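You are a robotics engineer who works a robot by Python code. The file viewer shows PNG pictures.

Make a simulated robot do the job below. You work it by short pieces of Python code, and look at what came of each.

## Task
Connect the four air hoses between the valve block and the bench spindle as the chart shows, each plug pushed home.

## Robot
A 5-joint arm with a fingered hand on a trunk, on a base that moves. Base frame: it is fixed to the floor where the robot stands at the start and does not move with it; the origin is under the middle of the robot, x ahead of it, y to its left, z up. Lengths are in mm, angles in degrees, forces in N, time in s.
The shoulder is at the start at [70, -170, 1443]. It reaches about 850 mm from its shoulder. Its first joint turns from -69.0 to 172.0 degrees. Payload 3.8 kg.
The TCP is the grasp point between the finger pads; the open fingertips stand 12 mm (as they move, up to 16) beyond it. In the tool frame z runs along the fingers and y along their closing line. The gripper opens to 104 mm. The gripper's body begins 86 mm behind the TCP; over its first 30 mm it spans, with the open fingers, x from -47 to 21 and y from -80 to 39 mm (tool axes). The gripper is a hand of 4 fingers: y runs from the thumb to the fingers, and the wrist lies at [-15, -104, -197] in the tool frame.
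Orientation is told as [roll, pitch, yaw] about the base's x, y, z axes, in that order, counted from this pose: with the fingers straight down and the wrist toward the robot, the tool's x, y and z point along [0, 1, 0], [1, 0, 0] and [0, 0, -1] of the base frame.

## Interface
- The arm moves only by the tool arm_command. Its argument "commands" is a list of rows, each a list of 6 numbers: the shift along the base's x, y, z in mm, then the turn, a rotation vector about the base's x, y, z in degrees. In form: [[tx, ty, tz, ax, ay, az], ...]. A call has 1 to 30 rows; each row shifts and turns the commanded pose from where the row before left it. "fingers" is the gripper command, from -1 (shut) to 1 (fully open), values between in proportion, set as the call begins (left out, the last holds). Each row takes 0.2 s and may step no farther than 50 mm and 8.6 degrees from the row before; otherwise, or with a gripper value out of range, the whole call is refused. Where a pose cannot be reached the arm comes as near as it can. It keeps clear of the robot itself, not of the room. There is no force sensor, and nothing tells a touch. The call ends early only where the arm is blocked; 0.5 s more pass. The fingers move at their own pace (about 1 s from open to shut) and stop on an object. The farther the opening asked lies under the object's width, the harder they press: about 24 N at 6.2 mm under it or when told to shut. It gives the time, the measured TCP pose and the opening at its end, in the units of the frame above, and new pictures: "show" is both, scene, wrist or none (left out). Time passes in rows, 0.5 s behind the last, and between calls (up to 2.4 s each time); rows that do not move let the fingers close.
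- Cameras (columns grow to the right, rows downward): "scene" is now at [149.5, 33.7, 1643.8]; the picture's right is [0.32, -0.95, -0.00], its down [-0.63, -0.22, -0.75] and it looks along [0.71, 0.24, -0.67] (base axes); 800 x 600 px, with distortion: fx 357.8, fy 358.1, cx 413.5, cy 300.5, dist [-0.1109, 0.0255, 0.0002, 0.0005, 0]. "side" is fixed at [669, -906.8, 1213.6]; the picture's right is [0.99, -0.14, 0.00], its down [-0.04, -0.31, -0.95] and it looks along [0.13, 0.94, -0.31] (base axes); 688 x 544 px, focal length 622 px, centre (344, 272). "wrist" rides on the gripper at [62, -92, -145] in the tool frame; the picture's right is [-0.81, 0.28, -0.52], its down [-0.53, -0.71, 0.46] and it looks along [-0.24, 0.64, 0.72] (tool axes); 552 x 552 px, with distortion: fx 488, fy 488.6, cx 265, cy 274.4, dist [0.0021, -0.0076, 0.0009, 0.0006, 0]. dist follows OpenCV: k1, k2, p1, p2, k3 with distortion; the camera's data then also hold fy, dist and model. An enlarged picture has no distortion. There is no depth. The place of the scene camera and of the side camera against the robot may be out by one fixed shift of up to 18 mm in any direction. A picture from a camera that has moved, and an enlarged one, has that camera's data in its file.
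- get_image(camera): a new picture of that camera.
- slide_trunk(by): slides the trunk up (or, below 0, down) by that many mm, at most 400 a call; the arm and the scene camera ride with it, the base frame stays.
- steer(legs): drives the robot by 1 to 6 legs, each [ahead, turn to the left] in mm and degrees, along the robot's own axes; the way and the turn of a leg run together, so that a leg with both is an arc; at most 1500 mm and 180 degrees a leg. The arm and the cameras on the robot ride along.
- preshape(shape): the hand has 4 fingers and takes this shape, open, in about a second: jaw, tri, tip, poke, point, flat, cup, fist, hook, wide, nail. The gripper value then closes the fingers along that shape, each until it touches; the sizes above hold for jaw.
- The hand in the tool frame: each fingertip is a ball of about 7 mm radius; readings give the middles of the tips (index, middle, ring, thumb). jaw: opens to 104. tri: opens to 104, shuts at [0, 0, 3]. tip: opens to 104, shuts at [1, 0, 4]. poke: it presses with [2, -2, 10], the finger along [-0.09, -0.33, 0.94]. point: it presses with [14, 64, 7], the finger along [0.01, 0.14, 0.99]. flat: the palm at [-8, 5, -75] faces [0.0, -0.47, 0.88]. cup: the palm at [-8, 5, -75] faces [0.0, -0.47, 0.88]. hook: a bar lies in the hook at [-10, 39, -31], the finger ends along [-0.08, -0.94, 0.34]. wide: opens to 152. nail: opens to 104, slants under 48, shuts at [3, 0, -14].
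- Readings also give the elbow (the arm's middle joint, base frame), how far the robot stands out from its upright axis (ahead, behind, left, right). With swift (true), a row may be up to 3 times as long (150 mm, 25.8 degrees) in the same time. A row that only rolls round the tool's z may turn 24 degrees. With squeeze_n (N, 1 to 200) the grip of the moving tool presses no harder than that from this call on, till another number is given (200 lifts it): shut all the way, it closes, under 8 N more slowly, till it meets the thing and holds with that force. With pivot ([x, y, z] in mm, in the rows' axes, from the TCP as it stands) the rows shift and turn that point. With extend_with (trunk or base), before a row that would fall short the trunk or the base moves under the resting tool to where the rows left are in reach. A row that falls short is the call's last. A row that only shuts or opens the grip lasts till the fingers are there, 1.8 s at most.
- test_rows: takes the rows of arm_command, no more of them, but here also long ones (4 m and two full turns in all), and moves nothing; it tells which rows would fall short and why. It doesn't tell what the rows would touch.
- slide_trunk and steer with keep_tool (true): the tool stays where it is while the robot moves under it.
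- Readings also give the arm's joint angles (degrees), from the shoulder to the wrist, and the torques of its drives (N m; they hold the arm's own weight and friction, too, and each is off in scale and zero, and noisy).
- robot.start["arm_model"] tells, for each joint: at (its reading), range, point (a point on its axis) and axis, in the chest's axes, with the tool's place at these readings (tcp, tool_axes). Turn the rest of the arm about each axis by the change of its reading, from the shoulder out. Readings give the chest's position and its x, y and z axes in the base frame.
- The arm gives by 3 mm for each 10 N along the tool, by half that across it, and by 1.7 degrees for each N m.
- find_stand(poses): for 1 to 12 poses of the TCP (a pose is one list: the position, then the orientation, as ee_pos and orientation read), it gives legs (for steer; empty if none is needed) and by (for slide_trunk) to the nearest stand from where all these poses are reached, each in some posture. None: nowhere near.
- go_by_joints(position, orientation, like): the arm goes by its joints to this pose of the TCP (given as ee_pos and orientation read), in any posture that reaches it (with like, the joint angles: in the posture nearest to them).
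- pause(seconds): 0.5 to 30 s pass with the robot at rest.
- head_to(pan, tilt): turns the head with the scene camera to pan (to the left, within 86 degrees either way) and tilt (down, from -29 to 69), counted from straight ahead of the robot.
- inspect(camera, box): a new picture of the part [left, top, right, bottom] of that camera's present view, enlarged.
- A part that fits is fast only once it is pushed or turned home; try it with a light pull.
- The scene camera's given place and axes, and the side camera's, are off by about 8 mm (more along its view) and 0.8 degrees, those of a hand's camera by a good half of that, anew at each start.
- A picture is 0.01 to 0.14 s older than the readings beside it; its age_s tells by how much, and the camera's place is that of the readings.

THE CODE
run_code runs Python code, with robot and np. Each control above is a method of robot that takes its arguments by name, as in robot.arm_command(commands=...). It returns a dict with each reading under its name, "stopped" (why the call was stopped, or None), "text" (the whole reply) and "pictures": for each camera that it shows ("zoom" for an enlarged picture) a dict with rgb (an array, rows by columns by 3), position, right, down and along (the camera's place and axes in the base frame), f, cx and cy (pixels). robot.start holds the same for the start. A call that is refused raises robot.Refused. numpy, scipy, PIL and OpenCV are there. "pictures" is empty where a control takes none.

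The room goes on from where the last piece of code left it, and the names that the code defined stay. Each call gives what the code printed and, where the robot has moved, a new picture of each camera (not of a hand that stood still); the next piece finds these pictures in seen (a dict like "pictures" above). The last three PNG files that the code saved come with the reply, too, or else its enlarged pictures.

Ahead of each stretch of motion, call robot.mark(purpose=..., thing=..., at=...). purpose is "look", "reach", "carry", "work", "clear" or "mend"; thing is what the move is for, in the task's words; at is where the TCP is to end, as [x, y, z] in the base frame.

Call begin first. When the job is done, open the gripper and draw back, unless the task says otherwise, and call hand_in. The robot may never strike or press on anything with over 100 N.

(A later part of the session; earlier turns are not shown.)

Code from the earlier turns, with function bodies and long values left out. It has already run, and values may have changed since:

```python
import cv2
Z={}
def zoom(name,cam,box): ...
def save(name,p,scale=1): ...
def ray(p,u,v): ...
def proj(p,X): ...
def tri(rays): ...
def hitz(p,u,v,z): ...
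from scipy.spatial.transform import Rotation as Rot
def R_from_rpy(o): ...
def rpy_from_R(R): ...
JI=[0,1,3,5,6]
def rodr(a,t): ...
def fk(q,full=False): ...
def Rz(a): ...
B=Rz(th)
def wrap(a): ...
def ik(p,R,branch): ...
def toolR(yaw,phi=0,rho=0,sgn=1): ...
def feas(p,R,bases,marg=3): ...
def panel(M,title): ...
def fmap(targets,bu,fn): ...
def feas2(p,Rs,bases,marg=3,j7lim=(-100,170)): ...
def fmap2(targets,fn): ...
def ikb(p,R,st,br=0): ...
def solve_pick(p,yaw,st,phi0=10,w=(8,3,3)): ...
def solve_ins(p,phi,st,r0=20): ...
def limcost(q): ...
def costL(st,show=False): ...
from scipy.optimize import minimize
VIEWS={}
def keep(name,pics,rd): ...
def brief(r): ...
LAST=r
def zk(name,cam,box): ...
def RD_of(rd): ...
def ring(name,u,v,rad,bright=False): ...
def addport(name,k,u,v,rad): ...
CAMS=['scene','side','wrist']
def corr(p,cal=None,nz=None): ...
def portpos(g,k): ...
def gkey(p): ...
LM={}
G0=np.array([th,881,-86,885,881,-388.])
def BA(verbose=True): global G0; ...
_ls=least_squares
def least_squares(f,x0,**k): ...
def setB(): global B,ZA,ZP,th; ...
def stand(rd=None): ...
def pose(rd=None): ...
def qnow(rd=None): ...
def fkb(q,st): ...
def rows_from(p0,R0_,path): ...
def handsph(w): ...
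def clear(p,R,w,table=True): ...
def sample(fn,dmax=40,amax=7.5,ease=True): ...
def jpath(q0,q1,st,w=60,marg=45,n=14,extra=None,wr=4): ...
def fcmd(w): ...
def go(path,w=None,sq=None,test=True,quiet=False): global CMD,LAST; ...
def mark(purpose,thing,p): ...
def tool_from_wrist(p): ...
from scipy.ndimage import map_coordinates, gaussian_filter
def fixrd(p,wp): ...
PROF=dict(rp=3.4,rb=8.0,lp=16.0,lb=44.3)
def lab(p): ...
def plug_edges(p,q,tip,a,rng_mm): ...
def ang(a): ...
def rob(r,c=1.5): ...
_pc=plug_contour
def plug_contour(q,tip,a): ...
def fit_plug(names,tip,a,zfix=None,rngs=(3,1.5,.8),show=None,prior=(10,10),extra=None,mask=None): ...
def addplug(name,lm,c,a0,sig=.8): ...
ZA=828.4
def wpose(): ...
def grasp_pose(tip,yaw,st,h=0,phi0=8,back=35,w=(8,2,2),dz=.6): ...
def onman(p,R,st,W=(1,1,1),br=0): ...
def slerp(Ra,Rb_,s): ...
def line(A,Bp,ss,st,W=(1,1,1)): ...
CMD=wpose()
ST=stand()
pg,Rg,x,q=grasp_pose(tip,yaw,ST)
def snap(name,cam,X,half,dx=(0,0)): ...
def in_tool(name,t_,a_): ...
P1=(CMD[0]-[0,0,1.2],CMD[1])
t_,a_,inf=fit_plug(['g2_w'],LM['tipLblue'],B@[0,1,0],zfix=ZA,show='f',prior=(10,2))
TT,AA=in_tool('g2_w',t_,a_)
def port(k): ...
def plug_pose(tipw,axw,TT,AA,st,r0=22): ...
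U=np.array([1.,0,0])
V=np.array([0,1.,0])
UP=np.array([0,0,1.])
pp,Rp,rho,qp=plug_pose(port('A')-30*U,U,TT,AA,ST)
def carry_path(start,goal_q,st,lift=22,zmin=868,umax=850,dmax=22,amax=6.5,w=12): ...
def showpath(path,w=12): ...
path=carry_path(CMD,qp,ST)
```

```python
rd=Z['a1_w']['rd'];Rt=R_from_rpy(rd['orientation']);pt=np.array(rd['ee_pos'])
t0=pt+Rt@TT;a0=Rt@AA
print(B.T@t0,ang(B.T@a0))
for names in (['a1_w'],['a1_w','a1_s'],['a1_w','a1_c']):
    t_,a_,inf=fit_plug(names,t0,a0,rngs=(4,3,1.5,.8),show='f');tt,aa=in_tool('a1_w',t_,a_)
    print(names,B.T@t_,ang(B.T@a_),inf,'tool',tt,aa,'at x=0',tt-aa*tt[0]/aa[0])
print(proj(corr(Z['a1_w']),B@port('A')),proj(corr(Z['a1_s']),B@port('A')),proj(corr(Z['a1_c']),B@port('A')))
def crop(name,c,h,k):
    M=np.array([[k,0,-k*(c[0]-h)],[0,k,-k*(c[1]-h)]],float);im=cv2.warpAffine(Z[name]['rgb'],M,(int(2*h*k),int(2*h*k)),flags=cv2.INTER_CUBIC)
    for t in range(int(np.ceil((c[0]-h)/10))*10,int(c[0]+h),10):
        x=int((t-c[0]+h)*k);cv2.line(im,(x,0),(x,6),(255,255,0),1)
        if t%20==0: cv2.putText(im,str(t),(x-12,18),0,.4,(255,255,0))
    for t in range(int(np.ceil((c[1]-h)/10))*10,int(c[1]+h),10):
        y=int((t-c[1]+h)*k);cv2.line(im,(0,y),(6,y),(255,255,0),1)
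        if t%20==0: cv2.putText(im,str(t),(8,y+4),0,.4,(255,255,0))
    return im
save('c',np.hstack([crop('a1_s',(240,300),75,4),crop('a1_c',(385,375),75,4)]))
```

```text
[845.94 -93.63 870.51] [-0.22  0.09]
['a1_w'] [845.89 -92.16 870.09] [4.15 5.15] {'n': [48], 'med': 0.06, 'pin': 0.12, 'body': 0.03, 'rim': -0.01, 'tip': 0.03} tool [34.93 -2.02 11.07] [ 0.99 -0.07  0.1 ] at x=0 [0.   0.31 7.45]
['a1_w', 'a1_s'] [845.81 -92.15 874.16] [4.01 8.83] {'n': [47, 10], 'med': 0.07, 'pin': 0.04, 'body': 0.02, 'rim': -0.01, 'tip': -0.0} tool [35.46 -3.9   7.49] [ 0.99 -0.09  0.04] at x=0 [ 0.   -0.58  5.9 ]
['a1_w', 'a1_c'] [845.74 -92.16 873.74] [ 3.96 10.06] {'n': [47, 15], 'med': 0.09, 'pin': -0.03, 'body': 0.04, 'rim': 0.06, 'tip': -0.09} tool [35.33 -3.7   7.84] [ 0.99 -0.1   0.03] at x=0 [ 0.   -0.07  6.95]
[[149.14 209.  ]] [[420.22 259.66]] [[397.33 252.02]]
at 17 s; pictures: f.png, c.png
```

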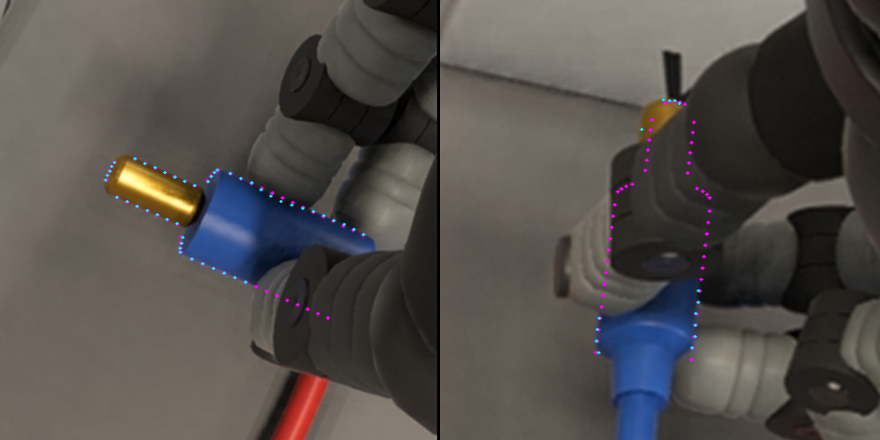

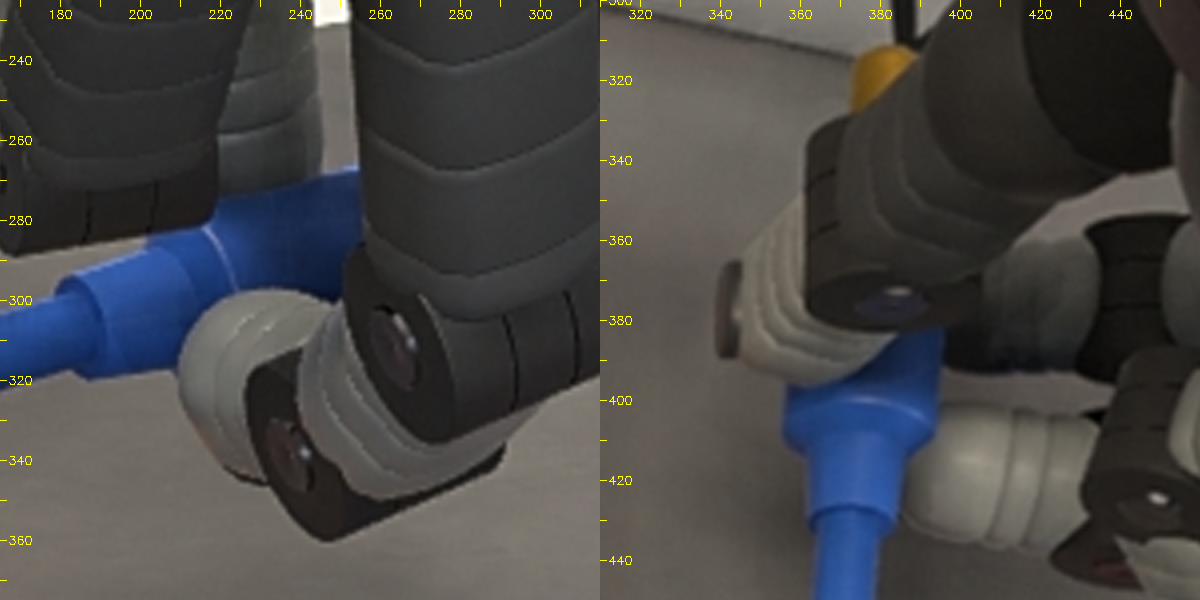

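```python
r2=robot.get_image(camera='wrist');print(r2['text'])
keep('a1',seen,LAST)
for c in CAMS: Z['a1_'+c]=VIEWS['a1_'+c];Z['a1_'+c]['cam']=c;fixrd(Z['a1_'+c],seen['wrist'])
print(ring('a1_w',157,207,55),ring('a1_s',420,259,42),ring('a1_c',397.5,251,36))
Xr,e=tri([ray(corr(Z['a1_s']),183.5,307.5),ray(corr(Z['a1_c']),372.5,430.5)]);print('relief',B.T@Xr,e,Rt.T@(Xr-pt))
Xt,e=tri([ray(corr(Z['a1_w']),294-8,293+2),ray(corr(Z['a1_c']),381.5,316)]);print('tip',B.T@Xt,e,Rt.T@(Xt-pt))
d=Xt-Xr;print(np.linalg.norm(d),ang(B.T@d))
F=pt+np.array(LAST['fingertips'])@Rt.T
print(B.T@F.T);print(proj(corr(Z['a1_s']),F),proj(corr(Z['a1_c']),F),proj(corr(Z['a1_w']),F))
snap('a1_w2','wrist',B.T@pt+12*U,30);
```

```text
taken
[[157.42 206.98   4.65  38.6 ]
 [157.14 207.63  12.25  78.67]
 [156.51 207.38  19.54 114.51]] [[419.93 259.36  12.13  24.55]
 [420.14 259.59  24.74  52.66]
 [420.21 259.99  34.    69.15]] [[398.16 251.01  11.19  20.14]
 [398.19 250.91  24.21  43.05]
 [398.23 250.87  32.16  54.02]]
relief [793.38 -94.87 868.55] [0.5887642443040062, 0.588764244303871] [-17.09  -0.97   3.32]
tip [847.03 -91.04 869.87] [0.15948499726918097, 0.15948499726916054] [35.98 -2.87 11.94]
code27:83: RuntimeWarning: invalid value encountered in arcsin
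  def ang(a): return np.array([np.degrees(np.arctan2(a[1],a[0])),np.degrees(np.arcsin(a[2]))])
53.79685767808662 [4.09  nan]
[[ 819.64  802.74  775.35  810.  ]
 [-104.74 -105.49 -123.07  -85.86]
 [ 866.63  863.81  928.6   876.37]]
[[275.08 307.95]
 [228.05 325.33]
 [170.29 144.32]
 [218.91 267.48]] [[403.33 383.94]
 [397.53 423.4 ]
 [490.9  412.63]
 [360.88 381.9 ]] [[434.33 297.39]
 [502.07 331.12]
 [807.24 318.92]
 [441.77 405.44]]
at 17 s; pictures: 086_zoom.png
```

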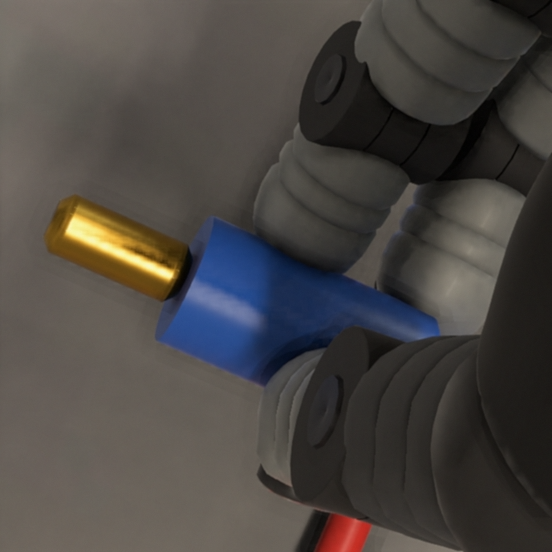

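```python
def ang(a):
    a=np.array(a)/np.linalg.norm(a);return np.array([np.degrees(np.arctan2(a[1],a[0])),np.degrees(np.arcsin(a[2]))])
PROF.update(rr0=4.7,rr1=4.2,lr0=46.4,lr1=54.4)
_pc0=_pc
def plug_contour(q,tip,a):
    P,e1,e2=_pc0(q,tip,a)
    v=tip-25*a-q['position'];c=(a@v)/np.linalg.norm(v);sn=np.sqrt(1-c*c);pr=PROF
    if c>0:
        hid=np.sqrt(pr['rb']**2-pr['rp']**2)*c/sn
        P=P[~((P[:,3]==0)&(P[:,0]<pr['lp'])&(P[:,0]>pr['lp']-hid-1))]
    ex=[];hid=np.sqrt(pr['rb']**2-pr['rr0']**2)*abs(c)/sn
    for s in np.linspace(47.5,53.5,6):
        if s>pr['lb']+hid+.7:
            r=np.interp(s,[pr['lr0'],pr['lr1']],[pr['rr0'],pr['rr1']])
            for sg in(1,-1): ex.append((s,sg*r,0,0,sg,0))
    return (np.vstack([P,ex]) if ex else P),e1,e2
# residuals by part on the lying plugs
for n,lm,a0_ in (('sd_r','tipRgreen',-1),('sd_r','tipRred',-1),('sd_r','tipRblue',-1),('s2_l','tipLblue',1),('s2_l','tipLgreen',1),('g1_w','tipLblue',1)):
    t_,a_,inf=fit_plug([n],LM[lm],B@[0,a0_,0],zfix=ZA,show='f_'+n)
    q=corr(Z[n]);E=plug_edges(Z[n],q,t_,a_,.8);P=np.array([k[0] for k in E]);_,e1,e2=_pc0(q,t_,a_)
    uv=proj(q,t_-P[:,:1]*a_+P[:,1:2]*e1+P[:,2:3]*e2);r_=((uv-np.array([k[2] for k in E]))*np.array([k[1] for k in E])).sum(1)/np.array([k[3] for k in E])
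    print(n,lm,[(lo,sg,round(float(np.mean(r_[(P[:,3]==0)&(P[:,0]>lo)&(P[:,0]<hi)&(P[:,4]==sg)])),2)) for lo,hi in((0,16),(16,45),(45,60)) for sg in (1,-1) if ((P[:,3]==0)&(P[:,0]>lo)&(P[:,0]<hi)&(P[:,4]==sg)).any()])
```

```text
sd_r tipRgreen [(0, 1, -0.05), (0, -1, -0.05), (16, 1, -0.03), (16, -1, -0.01), (45, 1, 0.14), (45, -1, 0.16)]
sd_r tipRred [(0, 1, -0.09), (0, -1, -0.07), (16, 1, -0.03), (16, -1, 0.01), (45, 1, 0.24), (45, -1, 0.22)]
sd_r tipRblue [(0, 1, 0.08), (0, -1, -0.01), (16, 1, -0.12), (16, -1, -0.03), (45, 1, 0.21), (45, -1, 0.42)]
s2_l tipLblue [(0, 1, -0.06), (0, -1, 0.04), (16, 1, 0.02), (16, -1, -0.06), (45, 1, -0.02), (45, -1, 0.14)]
s2_l tipLgreen [(0, 1, 0.0), (0, -1, 0.03), (16, 1, 0.01), (16, -1, -0.04), (45, 1, 0.09), (45, -1, 0.15)]
g1_w tipLblue [(0, 1, -0.25), (0, -1, -0.12), (16, 1, -0.06), (16, -1, -0.13), (45, 1, 0.11), (45, -1, 0.37)]
at 17 s; pictures: f_sd_r.png, f_s2_l.png, f_g1_w.png
```

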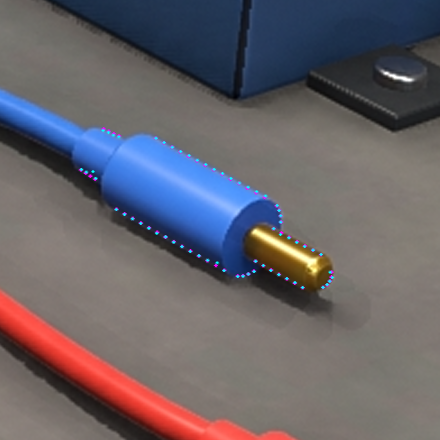

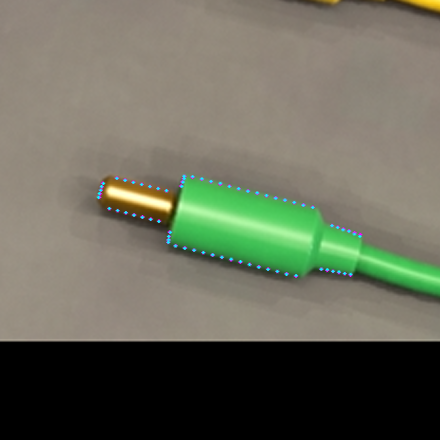

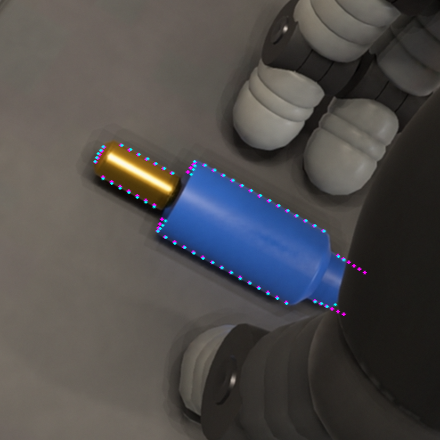

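```python
PROF.update(rr0=4.5,rr1=4.0,rb=7.33,rp=3.3)
_corr=corr
def corr(p,cal=None,nz=None):
    q=_corr(p,cal,nz)
    if cal is None and 'dpos' in p: q['position']=q['position']+p['dpos']
    return q
def find_ring(name,k,tol=14):
    """ring centre of port k in picture name, by matching the ring's outline"""
    p=Z[name];q=corr(p);X=portpos(G0,k);u=proj(q,X)[0];H,W=p['rgb'].shape[:2]
    g=gaussian_filter(p['rgb'][...,0].astype(np.float32),.6);sg=1 if k in 'ABCD' else -1
    t=np.linspace(0,2*np.pi,72,endpoint=False);c=np.outer(np.cos(t),B@V)+np.outer(np.sin(t),UP)
    rr=[proj(q,X+c*r) for r in (6.6,9.4,12.2)]
    if min(x.min() for x in rr)<2 or max(x[:,0].max() for x in rr)>W-3 or max(x[:,1].max() for x in rr)>H-3: return None
    def sc(d):
        v=[map_coordinates(g,[x[:,1]+d[1],x[:,0]+d[0]],order=1,mode='nearest') for x in rr]
        return np.mean(np.clip(sg*(v[0]+v[2]-2*v[1])/2,-30,200)-np.abs(v[0]-v[2])*.3)
    best=max((sc((a,b)),a,b) for a in np.arange(-tol,tol+.1,1.) for b in np.arange(-tol,tol+.1,1.))
    s=minimize(lambda d:-sc(d),[best[1],best[2]],method='Nelder-Mead',options=dict(xatol=.02,initial_simplex=np.array([[0,0],[.6,0],[0,.6]])+best[1:]))
    return u+s.x,-s.fun,s.x
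def tie(names,obs,sig=.8):
    """obs: (name, X base, uv, sigma px); shifts all pictures in names alike"""
    for n in names: Z[n].pop('dpos',None)
    qs={n:corr(Z[n]) for n in names}
    def f(d):
        r=list((d-1)/sig)
        for n,X,uv,s in obs:
            q=dict(qs[n]);q['position']=q['position']+(d-1);r+=list((proj(q,X)[0]-uv)/s)
        return r
    s=_ls(f,np.ones(3));d=s.x-1
    for n in names: Z[n]['dpos']=d
    return B.T@d,np.round(s.fun[3:],1)
def tie_ports(names,ports,minsc=25,sig=.8):
    obs=[]
    for n in names: Z[n].pop('dpos',None)
    for n in names:
        for k in ports:
            o=find_ring(n,k)
            if o and o[1]>minsc: obs.append((n,portpos(G0,k),o[0],.6));print('  ',n,k,round(o[1]),o[2])
    if obs: print('  tie',*tie(names,obs,sig))
tie_ports(['a1_w','a1_wrist','a1_w2'],'ABC');tie_ports(['a1_s'],'ABC');tie_ports(['a1_c'],'AD')
t0=Xt;a0=(Xt-Xr)/np.linalg.norm(Xt-Xr)
for names in (['a1_w2'],['a1_w2','a1_s'],['a1_w2','a1_c'],['a1_w2','a1_s','a1_c']):
    t_,a_,inf=fit_plug(names,t0,a0,rngs=(1.5,1,.6),show='f')
    print(names,B.T@t_-port('A'),ang(B.T@a_),inf)
```

```text
a1_w A 65 [ 7.87 -1.27]
   a1_wrist A 52 [ 3.89 -0.9 ]
   a1_wrist B 48 [3.45 0.13]
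   a1_wrist C 38 [2.73 1.47]
  tie [0.98 0.93 1.09] [-0.3  0.2  0.3  0.5 -0.2  0.1  0.1 -1. ]
   a1_s A 115 [0.25 1.51]
   a1_s B 123 [0.49 1.6 ]
   a1_s C 130 [0.47 1.92]
  tie [-0.01  0.23  0.47] [ 0.2  0.1 -0.1  0.1 -0.1 -0.4]
   a1_c A 122 [ 0.43 -0.99]
  tie [-0.31  0.05 -0.24] [-0.   0.1]
['a1_w2'] [-31.96   1.67  -5.11] [  2.98 -13.39] {'n': [47], 'med': 0.09, 'pin': -0.12, 'body': 0.1, 'rim': -0.02, 'tip': 0.04}
['a1_w2', 'a1_s'] [-31.45   1.93   0.3 ] [3.75 2.31] {'n': [47, 17], 'med': 0.08, 'pin': -0.05, 'body': -0.01, 'rim': -0.08, 'tip': 0.22}
['a1_w2', 'a1_c'] [-31.36   1.94  -0.67] [3.77 0.36] {'n': [47, 27], 'med': 0.08, 'pin': -0.06, 'body': 0.03, 'rim': -0.09, 'tip': 0.13}
['a1_w2', 'a1_s', 'a1_c'] [-31.46   1.99  -0.33] [3.97 1.46] {'n': [47, 17, 27], 'med': 0.1, 'pin': -0.07, 'body': -0.03, 'rim': -0.11, 'tip': 0.12}
at 17 s; pictures: f.png
```

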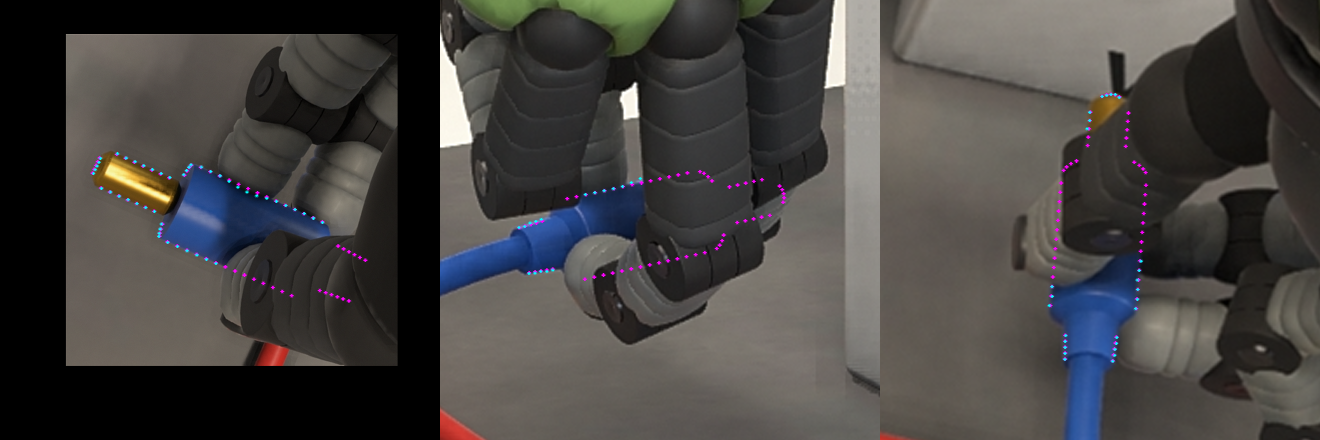

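```python
def set_inhand(t_,a_):
    global TT,AA
    TT=CMD[1].T@(B.T@t_-CMD[0]);AA=CMD[1].T@(B.T@a_);print('in hand',TT,AA)
def plug_line(t1,ss,a1=U):
    t0=CMD[0]+CMD[1]@TT;a0=CMD[1]@AA;out=[];r0=22
    for s in ss:
        sl=min(1,s*1.25)
        tt=t0+(t1-t0)*np.array([s,sl,sl]);p,R,r0,q=plug_pose(tt,a0+(a1-a0)*sl,TT,AA,ST,r0);out.append((p,R))
    print('rho',round(r0,1),'q',q)
    return out
set_inhand(t_,a_)
path=plug_line(port('A')-4*U,[.2,.5,.8,1])
mark('carry','blue hose plug to valve port A',path[-1][0])
r=go(path)
def views(pre,k):
    X=port(k);tip=CMD[0]+CMD[1]@TT
    snap(pre+'_w','wrist',tip-14*U,36);snap(pre+'_s','side',X-20*U,55);snap(pre+'_c','scene',X-20*U,55)
    p=dict(robot.get_image(camera='wrist')['pictures']['wrist']);p['cam']='wrist';p['rd']=RD_of(LAST);fixrd(p,p);Z[pre+'_wrist']=p
views('a2','A')
```

```text
in hand [33.53 -2.59 11.01] [ 0.99 -0.03  0.16]
rho 28.0 q [ 25.76  11.4   56.88 -78.53 105.44]
t 18.0 pos [839.79 -96.13 875.2 ] err [0.12 1.1  0.12] rot err [ 0.08 -0.2  -0.16] w 6.2
  tips [[10.6, 9.7, 3.8], [-8.2, 11.0, 4.0], [-24.9, -4.2, -64.9], [0.2, -11.9, 3.1]] q [ 25.4  11.4  57.9 -79.1 105.6] tau [13.36  4.12  5.74  0.2  -0.01] st [ 230.89   47.28   13.69 1443.9 ]
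at 18 s; pictures: scene, wrist, side, 090_zoom.png, 092_zoom.png, 095_zoom.png
```

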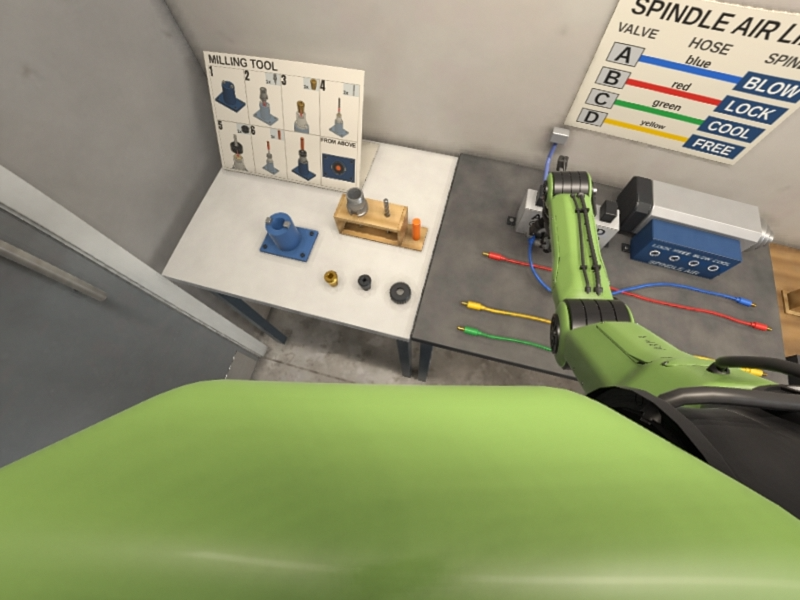

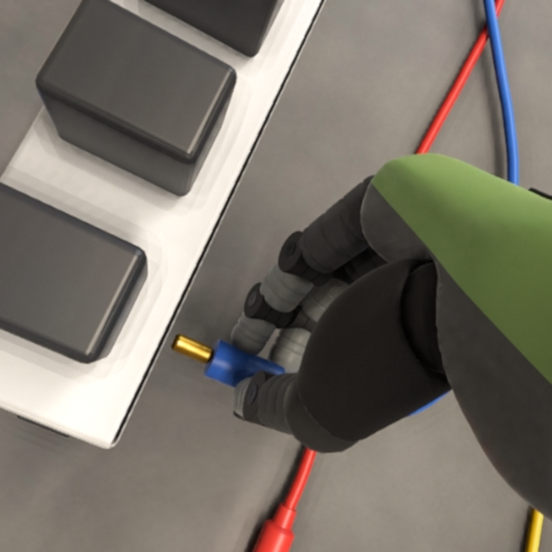

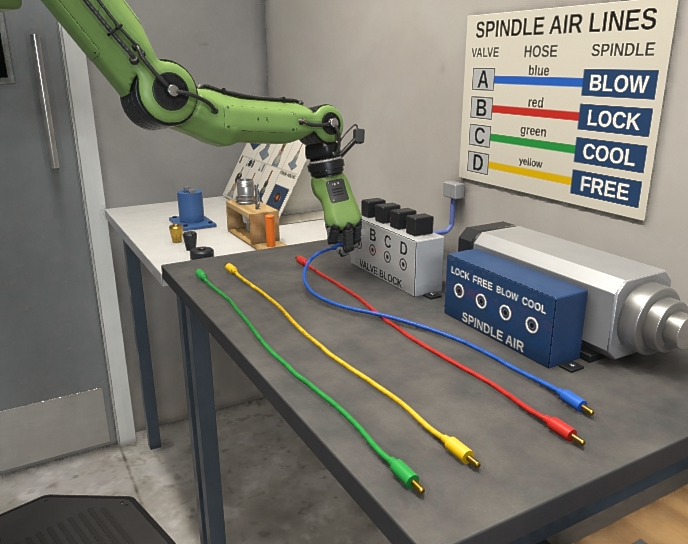

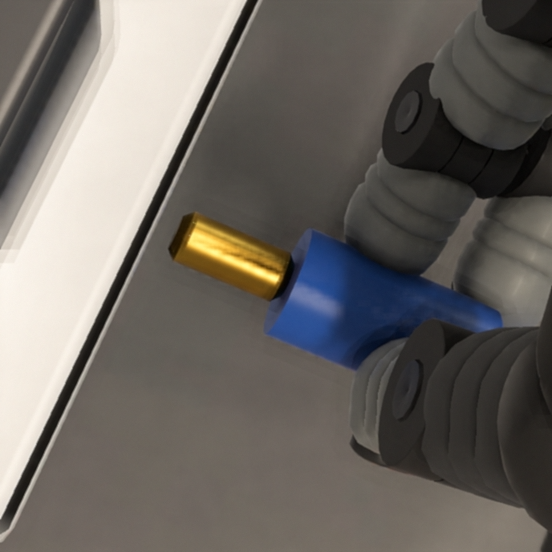

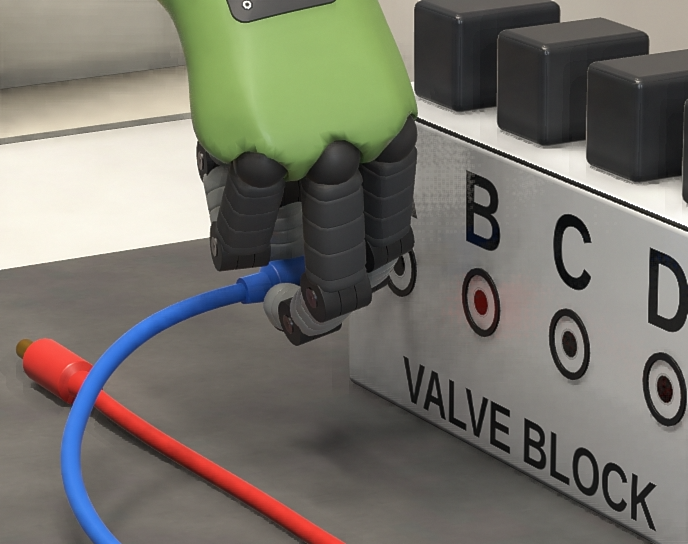

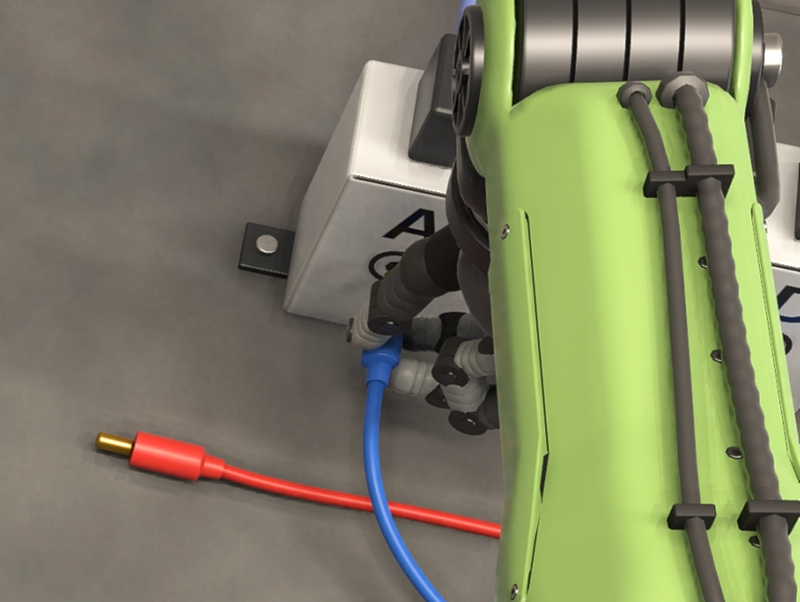

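```python
def tie_static(name,ref,X):
    Z[name].pop('dpos',None);q=corr(Z[name]);qr=corr(Z[ref]);Xb=B@X
    H,W=Z[name]['rgb'].shape[:2];c=np.array([[0,0],[W,0],[W,H],[0,H]],float);dd=np.linalg.norm(Xb-q['position'])
    P=np.array([o+d*dd for o,d in(ray(q,*k) for k in c)]);Hm=cv2.getPerspectiveTransform(proj(qr,P).astype(np.float32),c.astype(np.float32))
    a=cv2.warpPerspective(cv2.cvtColor(Z[ref]['rgb'],cv2.COLOR_RGB2GRAY),Hm,(W,H),flags=cv2.INTER_CUBIC);b=cv2.cvtColor(Z[name]['rgb'],cv2.COLOR_RGB2GRAY)
    m=cv2.erode((a>0).astype(np.uint8),np.ones((25,25)))
    f=cv2.goodFeaturesToTrack(a,300,.02,8,mask=m);g,s,e=cv2.calcOpticalFlowPyrLK(a,b,f,None,winSize=(17,17),maxLevel=1)
    d=(g-f)[:,0];ok=(s[:,0]>0)&(np.linalg.norm(d,axis=1)<7)&(e[:,0]<12);d=d[ok]
    cnt=(np.linalg.norm(d[:,None]-d[None],axis=2)<.6).sum(1);m_=d[np.linalg.norm(d-d[cnt.argmax()],axis=1)<.8].mean(0)
    k=((Xb-q['position'])@q['along'])/q['f'];Z[name]['dpos']=-(m_[0]*q['right']+m_[1]*q['down'])*k
    print('  static',name,cnt.max(),'of',len(d),B.T@Z[name]['dpos'])
def fit_free(pre,t0,a0,others=('_s','_c'),show='f',prior=(3,2),rngs=(1.5,1,.6),sig=.8):
    """wrist camera's place is left free (noise), the fixed cameras decide"""
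    w=pre+'_w';base=Z[w].get('dpos0',np.zeros(3));Z[w]['dpos']=base.copy();names=[w]+[pre+o for o in others]
    tw,aw,_=fit_plug([w],t0,a0,rngs=(3,1.5,.8),prior=(1.5,1.5))
    qs=[corr(Z[n]) for n in names];tip,a,d=t0.copy(),a0.copy(),t0-tw
    for rg in rngs:
        qs[0]['position']=_corr(Z[w])['position']+base+d
        E=[plug_edges(Z[n],q,tip,aw if (n==w and rg==rngs[0]) else a,rg) for n,q in zip(names,qs)]
        b1=np.cross(a,UP);b1/=np.linalg.norm(b1);b2=np.cross(b1,a)
        def mk(x):
            aa=a+np.radians(x[3])*b1+np.radians(x[4])*b2;return tip+x[:3],aa/np.linalg.norm(aa),d+x[5:8]
        p0=_corr(Z[w])['position']+base
        def f(x):
            t_,a_,d_=mk(x-1);r=[];qs[0]['position']=p0+d_
            for q,e in zip(qs,E):
                if not e: continue
                _,e1,e2=_pc0(q,t_,a_);P=np.array([k[0] for k in e]);uv=proj(q,t_-P[:,:1]*a_+P[:,1:2]*e1+P[:,2:3]*e2)
                r+=list(rob(((uv-np.array([k[2] for k in e]))*np.array([k[1] for k in e])).sum(1)/np.array([k[3] for k in e])/(.33*rg)))
            return np.r_[r,(t_-t0)/prior[0],(a_-a0)*57.3/prior[1],B.T@d_/sig]
        s=_ls(f,np.ones(8));tip,a,d=mk(s.x-1)
    Z[w]['dpos']=base+d;sd_=np.sqrt(np.diag(np.linalg.inv(s.jac.T@s.jac)))
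    fit_plug(names,tip,a,rngs=(.6,),show=show,prior=(.001,.001))
    print('  n',[len(e) for e in E],'wrist shift',B.T@d,'sd',sd_[:5])
    return tip,a
tie_static('a2_c','a1_c',port('A'));tie_ports(['a2_s'],'BCD')
t0=B@(CMD[0]+CMD[1]@TT);a0=B@CMD[1]@AA
t_,a_=fit_free('a2',t0,a0);print(B.T@t_-port('A'),ang(B.T@a_))
q=corr(Z['a2_w']);print(proj(q,[B@(port('A')+[0,dv,50]) for dv in(-15,0,15,34)]))
```

```text
static a2_c 13 of 13 [-0.51  0.   -0.19]
   a2_s B 95 [0.54 1.28]
   a2_s C 120 [0.47 1.61]
  tie [-0.06  0.19  0.41] [-0.1  0.2  0.1 -0.3]
  n [47, 18, 20] wrist shift [0.05 0.35 0.38] sd [0.72 0.31 0.28 0.16 0.37]
[-4.88  0.37  1.02] [0.51 1.21]
[[230.95  72.33]
 [163.83 214.24]
 [ 93.55 362.85]
 [ -0.39 561.46]]
at 18 s; pictures: f.png
```

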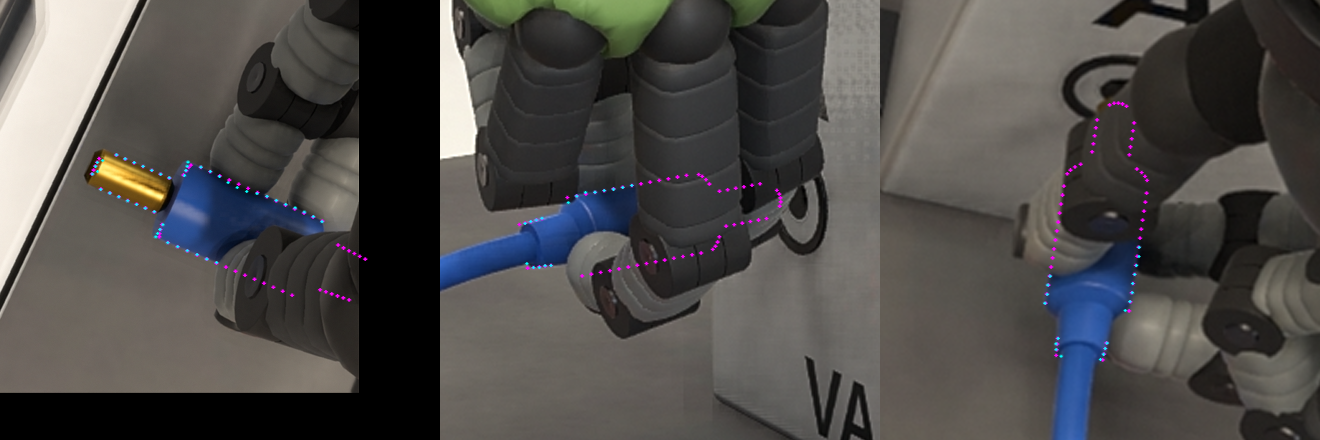

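```python
t_c=t_-B@np.array([0,0,.4]);a_c=B@np.array([1,np.radians(.5),np.radians(.7)]);set_inhand(t_c,a_c/np.linalg.norm(a_c))
tau0=np.array(LAST['joint torques'])[JI]
path=plug_line(port('A')+6.5*U,[.3,.6,1])
mark('work','blue hose plug into valve port A',path[-1][0]+10*U)
r=go(path)
views('a3','A')
```

```text
in hand [32.7  -3.18 10.51] [ 0.99 -0.04  0.15]
rho 28.2 q [ 29.15  11.38  51.3  -77.02 105.24]
t 19.0 pos [842.96 -98.99 874.5 ] err [-8.1  -1.67 -0.36] rot err [-0.18  0.43 -0.05] w 7.2
  tips [[9.8, 8.2, 2.5], [-10.0, 11.5, 4.0], [-25.7, -4.5, -66.0], [-2.6, -11.5, 2.9]] q [ 28.2  11.4  52.7 -78.1 105.3] tau [19.6   3.06  8.65  2.12  0.23] st [ 229.59   46.72   13.67 1442.8 ]
at 19 s; pictures: scene, wrist, side, 102_zoom.png, 104_zoom.png, 107_zoom.png
```

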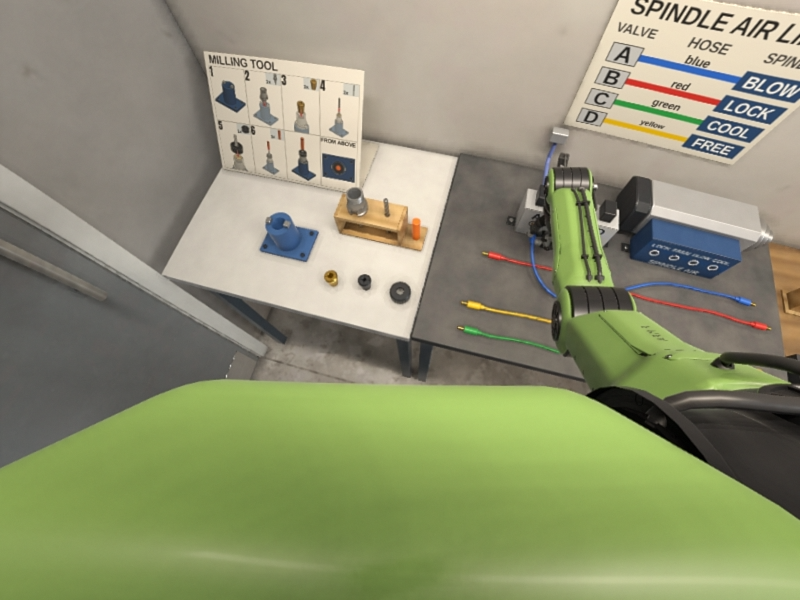

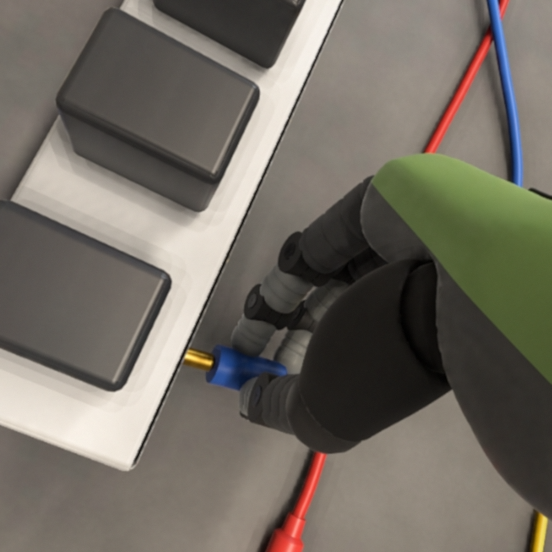

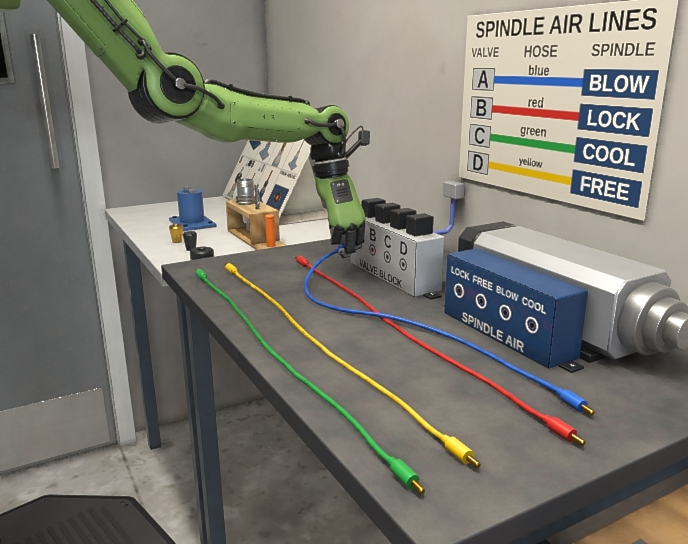

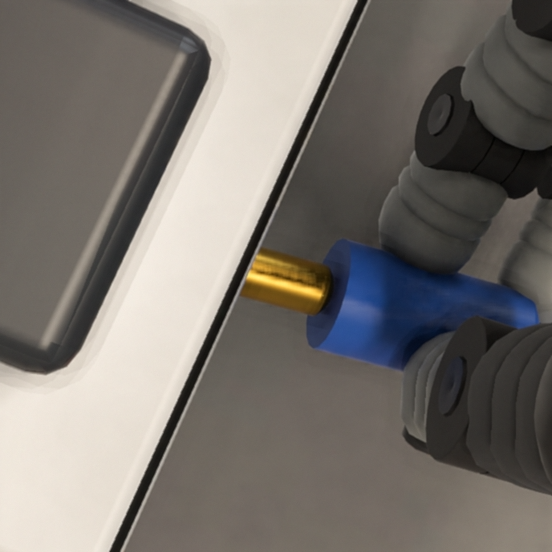

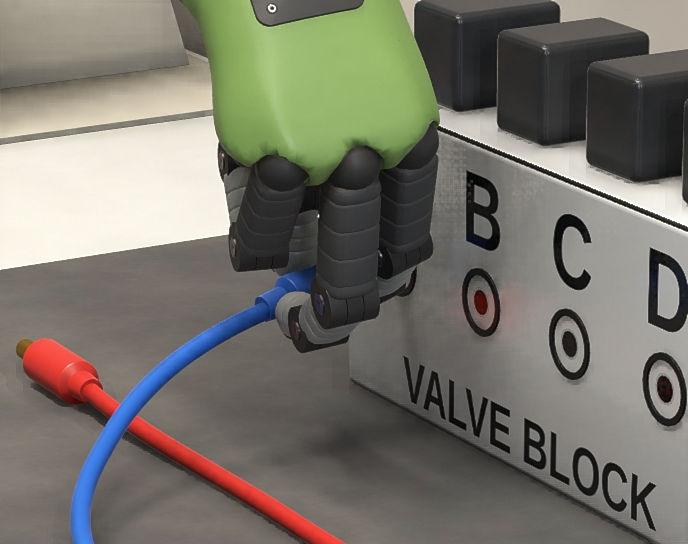

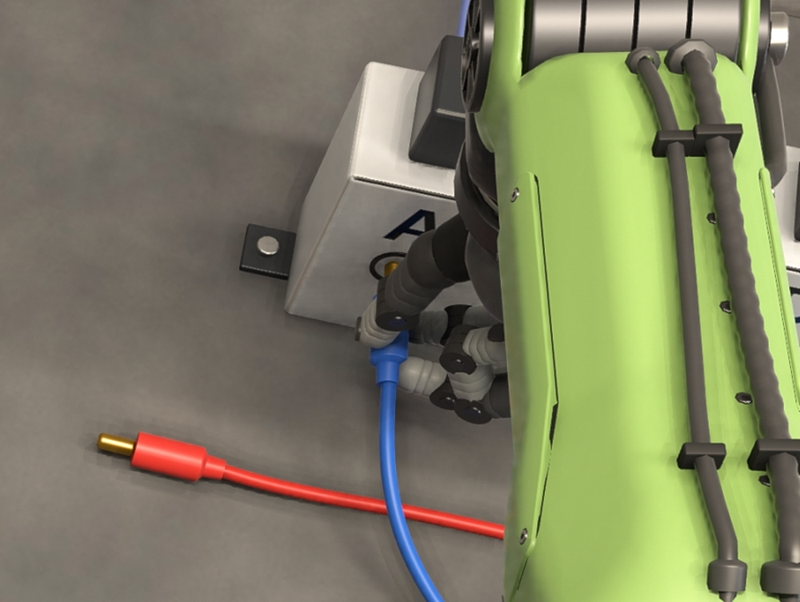

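```python
tie_static('a3_c','a1_c',port('A'));tie_ports(['a3_s'],'BCD')
t0=B@(port('A')+[1,0,0]);a0=B@np.array([np.cos(np.radians(9)),np.sin(np.radians(9)),.12]);a0/=np.linalg.norm(a0)
t_,a_=fit_free('a3',t0,a0,prior=(4,6),rngs=(2.5,1.5,1,.6));print(B.T@t_-port('A'),ang(B.T@a_))
q=corr(Z['a3_w']);print(proj(q,[B@(port('A')+[0,dv,50]) for dv in(-15,0,15,34)]))
def force(tau,tau0):
    p,R,pts,axs=fk(qnow(),True);J=np.array([np.cross(a,p-o)/1000 for o,a in zip(pts,axs)])
    F=np.linalg.lstsq(J,tau-tau0,rcond=None)[0];return Rz(ST[2])@F
print('force by hand',force(np.array(LAST['joint torques'])[JI],tau0))
uc=proj(corr(Z['a3_c']),B@port('A'))[0];print(uc)
save('c',np.hstack([crop('a2_c',uc,40,7),crop('a3_c',uc,40,7)]))
```

```text
static a3_c 11 of 11 [-0.4   0.33 -0.12]
   a3_s B 85 [0.53 1.64]
   a3_s C 120 [0.38 1.59]
  tie [-0.05  0.18  0.46] [-0.2 -0.2  0.1  0. ]
  n [36, 15, 27] wrist shift [-0.21  0.24  0.21] sd [0.21 0.12 0.3  0.15 0.41]
[0.95 1.49 1.22] [6.97 6.69]
[[322.24 121.88]
 [257.79 265.66]
 [190.23 416.39]
 [ 99.81 618.12]]
force by hand [8.65 3.11 1.66]
[395.29 268.23]
at 19 s; pictures: f.png, c.png
```

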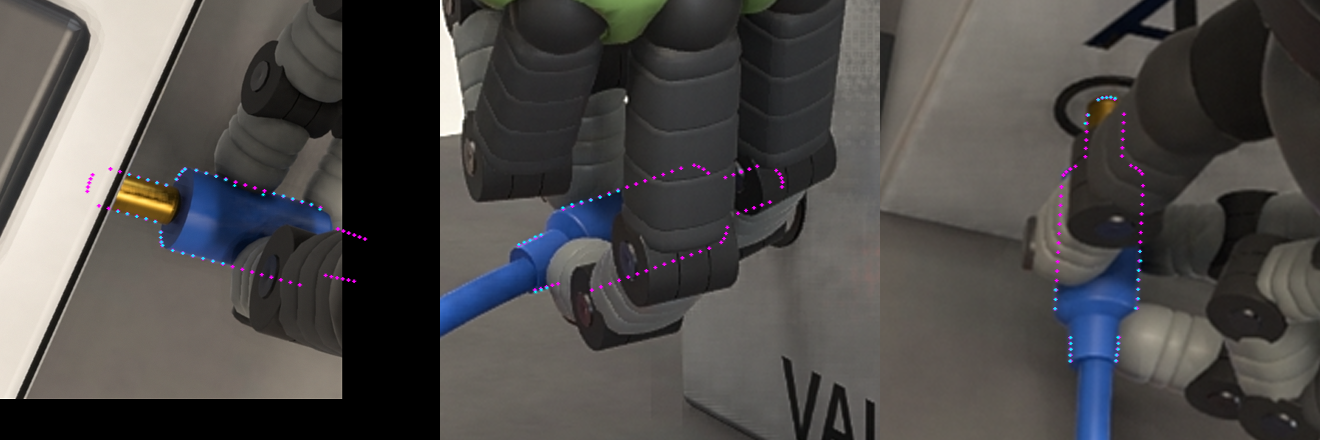

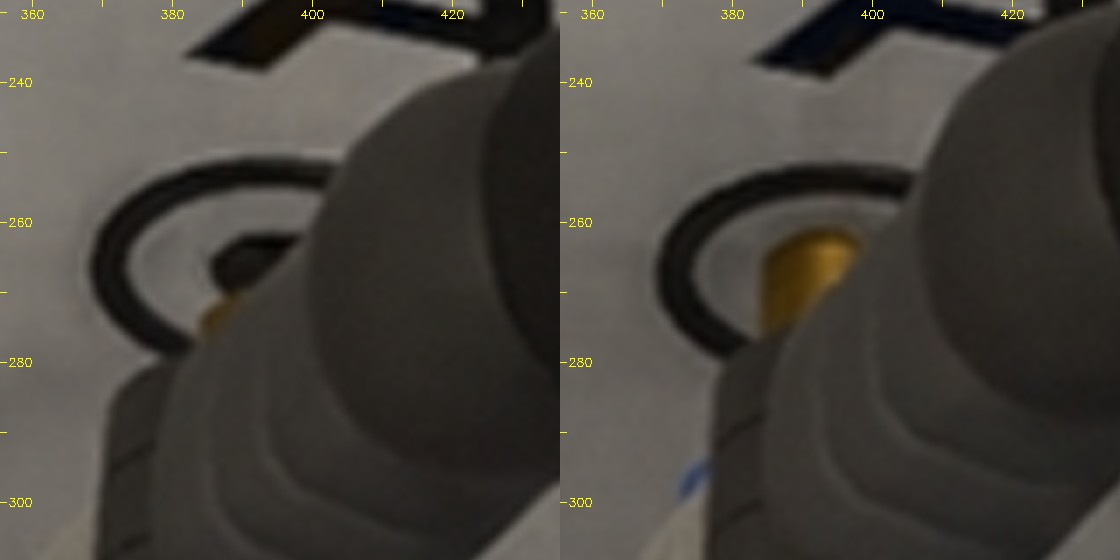

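```python
path=plug_line(port('A')+np.array([-3.5,-1.2,-1.0]),[.5,1])
mark('mend','blue hose plug at valve port A',path[-1][0])
r=go(path)
views('a4','A')
tie_static('a4_c','a1_c',port('A'));tie_ports(['a4_s'],'BCD')
t0=B@(port('A')+[-3,0,0]);a0=B@np.array([1,.05,.05]);a0/=np.linalg.norm(a0)
t_,a_=fit_free('a4',t0,a0,prior=(4,6),rngs=(2.5,1.5,1,.6));print(B.T@t_-port('A'),ang(B.T@a_))
uc=proj(corr(Z['a4_c']),B@port('A'))[0];print(uc)
save('c',np.hstack([crop('a4_c',uc,40,7),crop('a4_w',(276,276),280,1)]))
```

```text
rho 28.0 q [ 26.75  11.45  55.1  -78.5  105.62]
t 20.0 pos [839.11 -97.58 873.9 ] err [-1.95  0.92  0.02] rot err [ 0.05 -0.1  -0.03] w 5.9
  tips [[6.6, 4.9, 1.7], [-10.6, 2.0, -2.1], [-25.7, -4.5, -66.0], [2.3, -3.0, 0.6]] q [ 26.2  11.5  56.3 -79.2 105.8] tau [13.67  3.96  5.65  0.13 -0.05] st [ 229.77   47.72   13.73 1443.6 ]
  static a4_c 8 of 13 [-0.43  0.17 -0.14]
   a4_s B 95 [0.42 1.82]
   a4_s C 119 [0.47 1.64]
  tie [-0.04  0.19  0.49] [ 0.  -0.3 -0.   0.1]
Traceback (most recent call last):
  File "code43", line 8, in <module>
    t_,a_=fit_free('a4',t0,a0,prior=(4,6),rngs=(2.5,1.5,1,.6));print(B.T@t_-port('A'),ang(B.T@a_))
          ~~~~~~~~^^^^^^^^^^^^^^^^^^^^^^^^^^^^^^^^^^^^^^^^^^^^
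  File "code40", line 16, in fit_free
    tw,aw,_=fit_plug([w],t0,a0,rngs=(3,1.5,.8),prior=(1.5,1.5))
            ~~~~~~~~^^^^^^^^^^^^^^^^^^^^^^^^^^^^^^^^^^^^^^^^^^^
  File "code28", line 43, in fit_plug
    grp={'pin':(P[:,3]==0)&(P[:,0]<16),'body':(P[:,3]==0)&(P[:,0]>16),'rim':(P[:,3]==1)&(P[:,0]>10),'tip':(P[:,3]==1)&(P[:,0]<10)}
                ~^^^^^
IndexError: too many indices for array: array is 1-dimensional, but 2 were indexed
at 20 s; pictures: scene, wrist, side, 114_zoom.png, 116_zoom.png, 119_zoom.png
```

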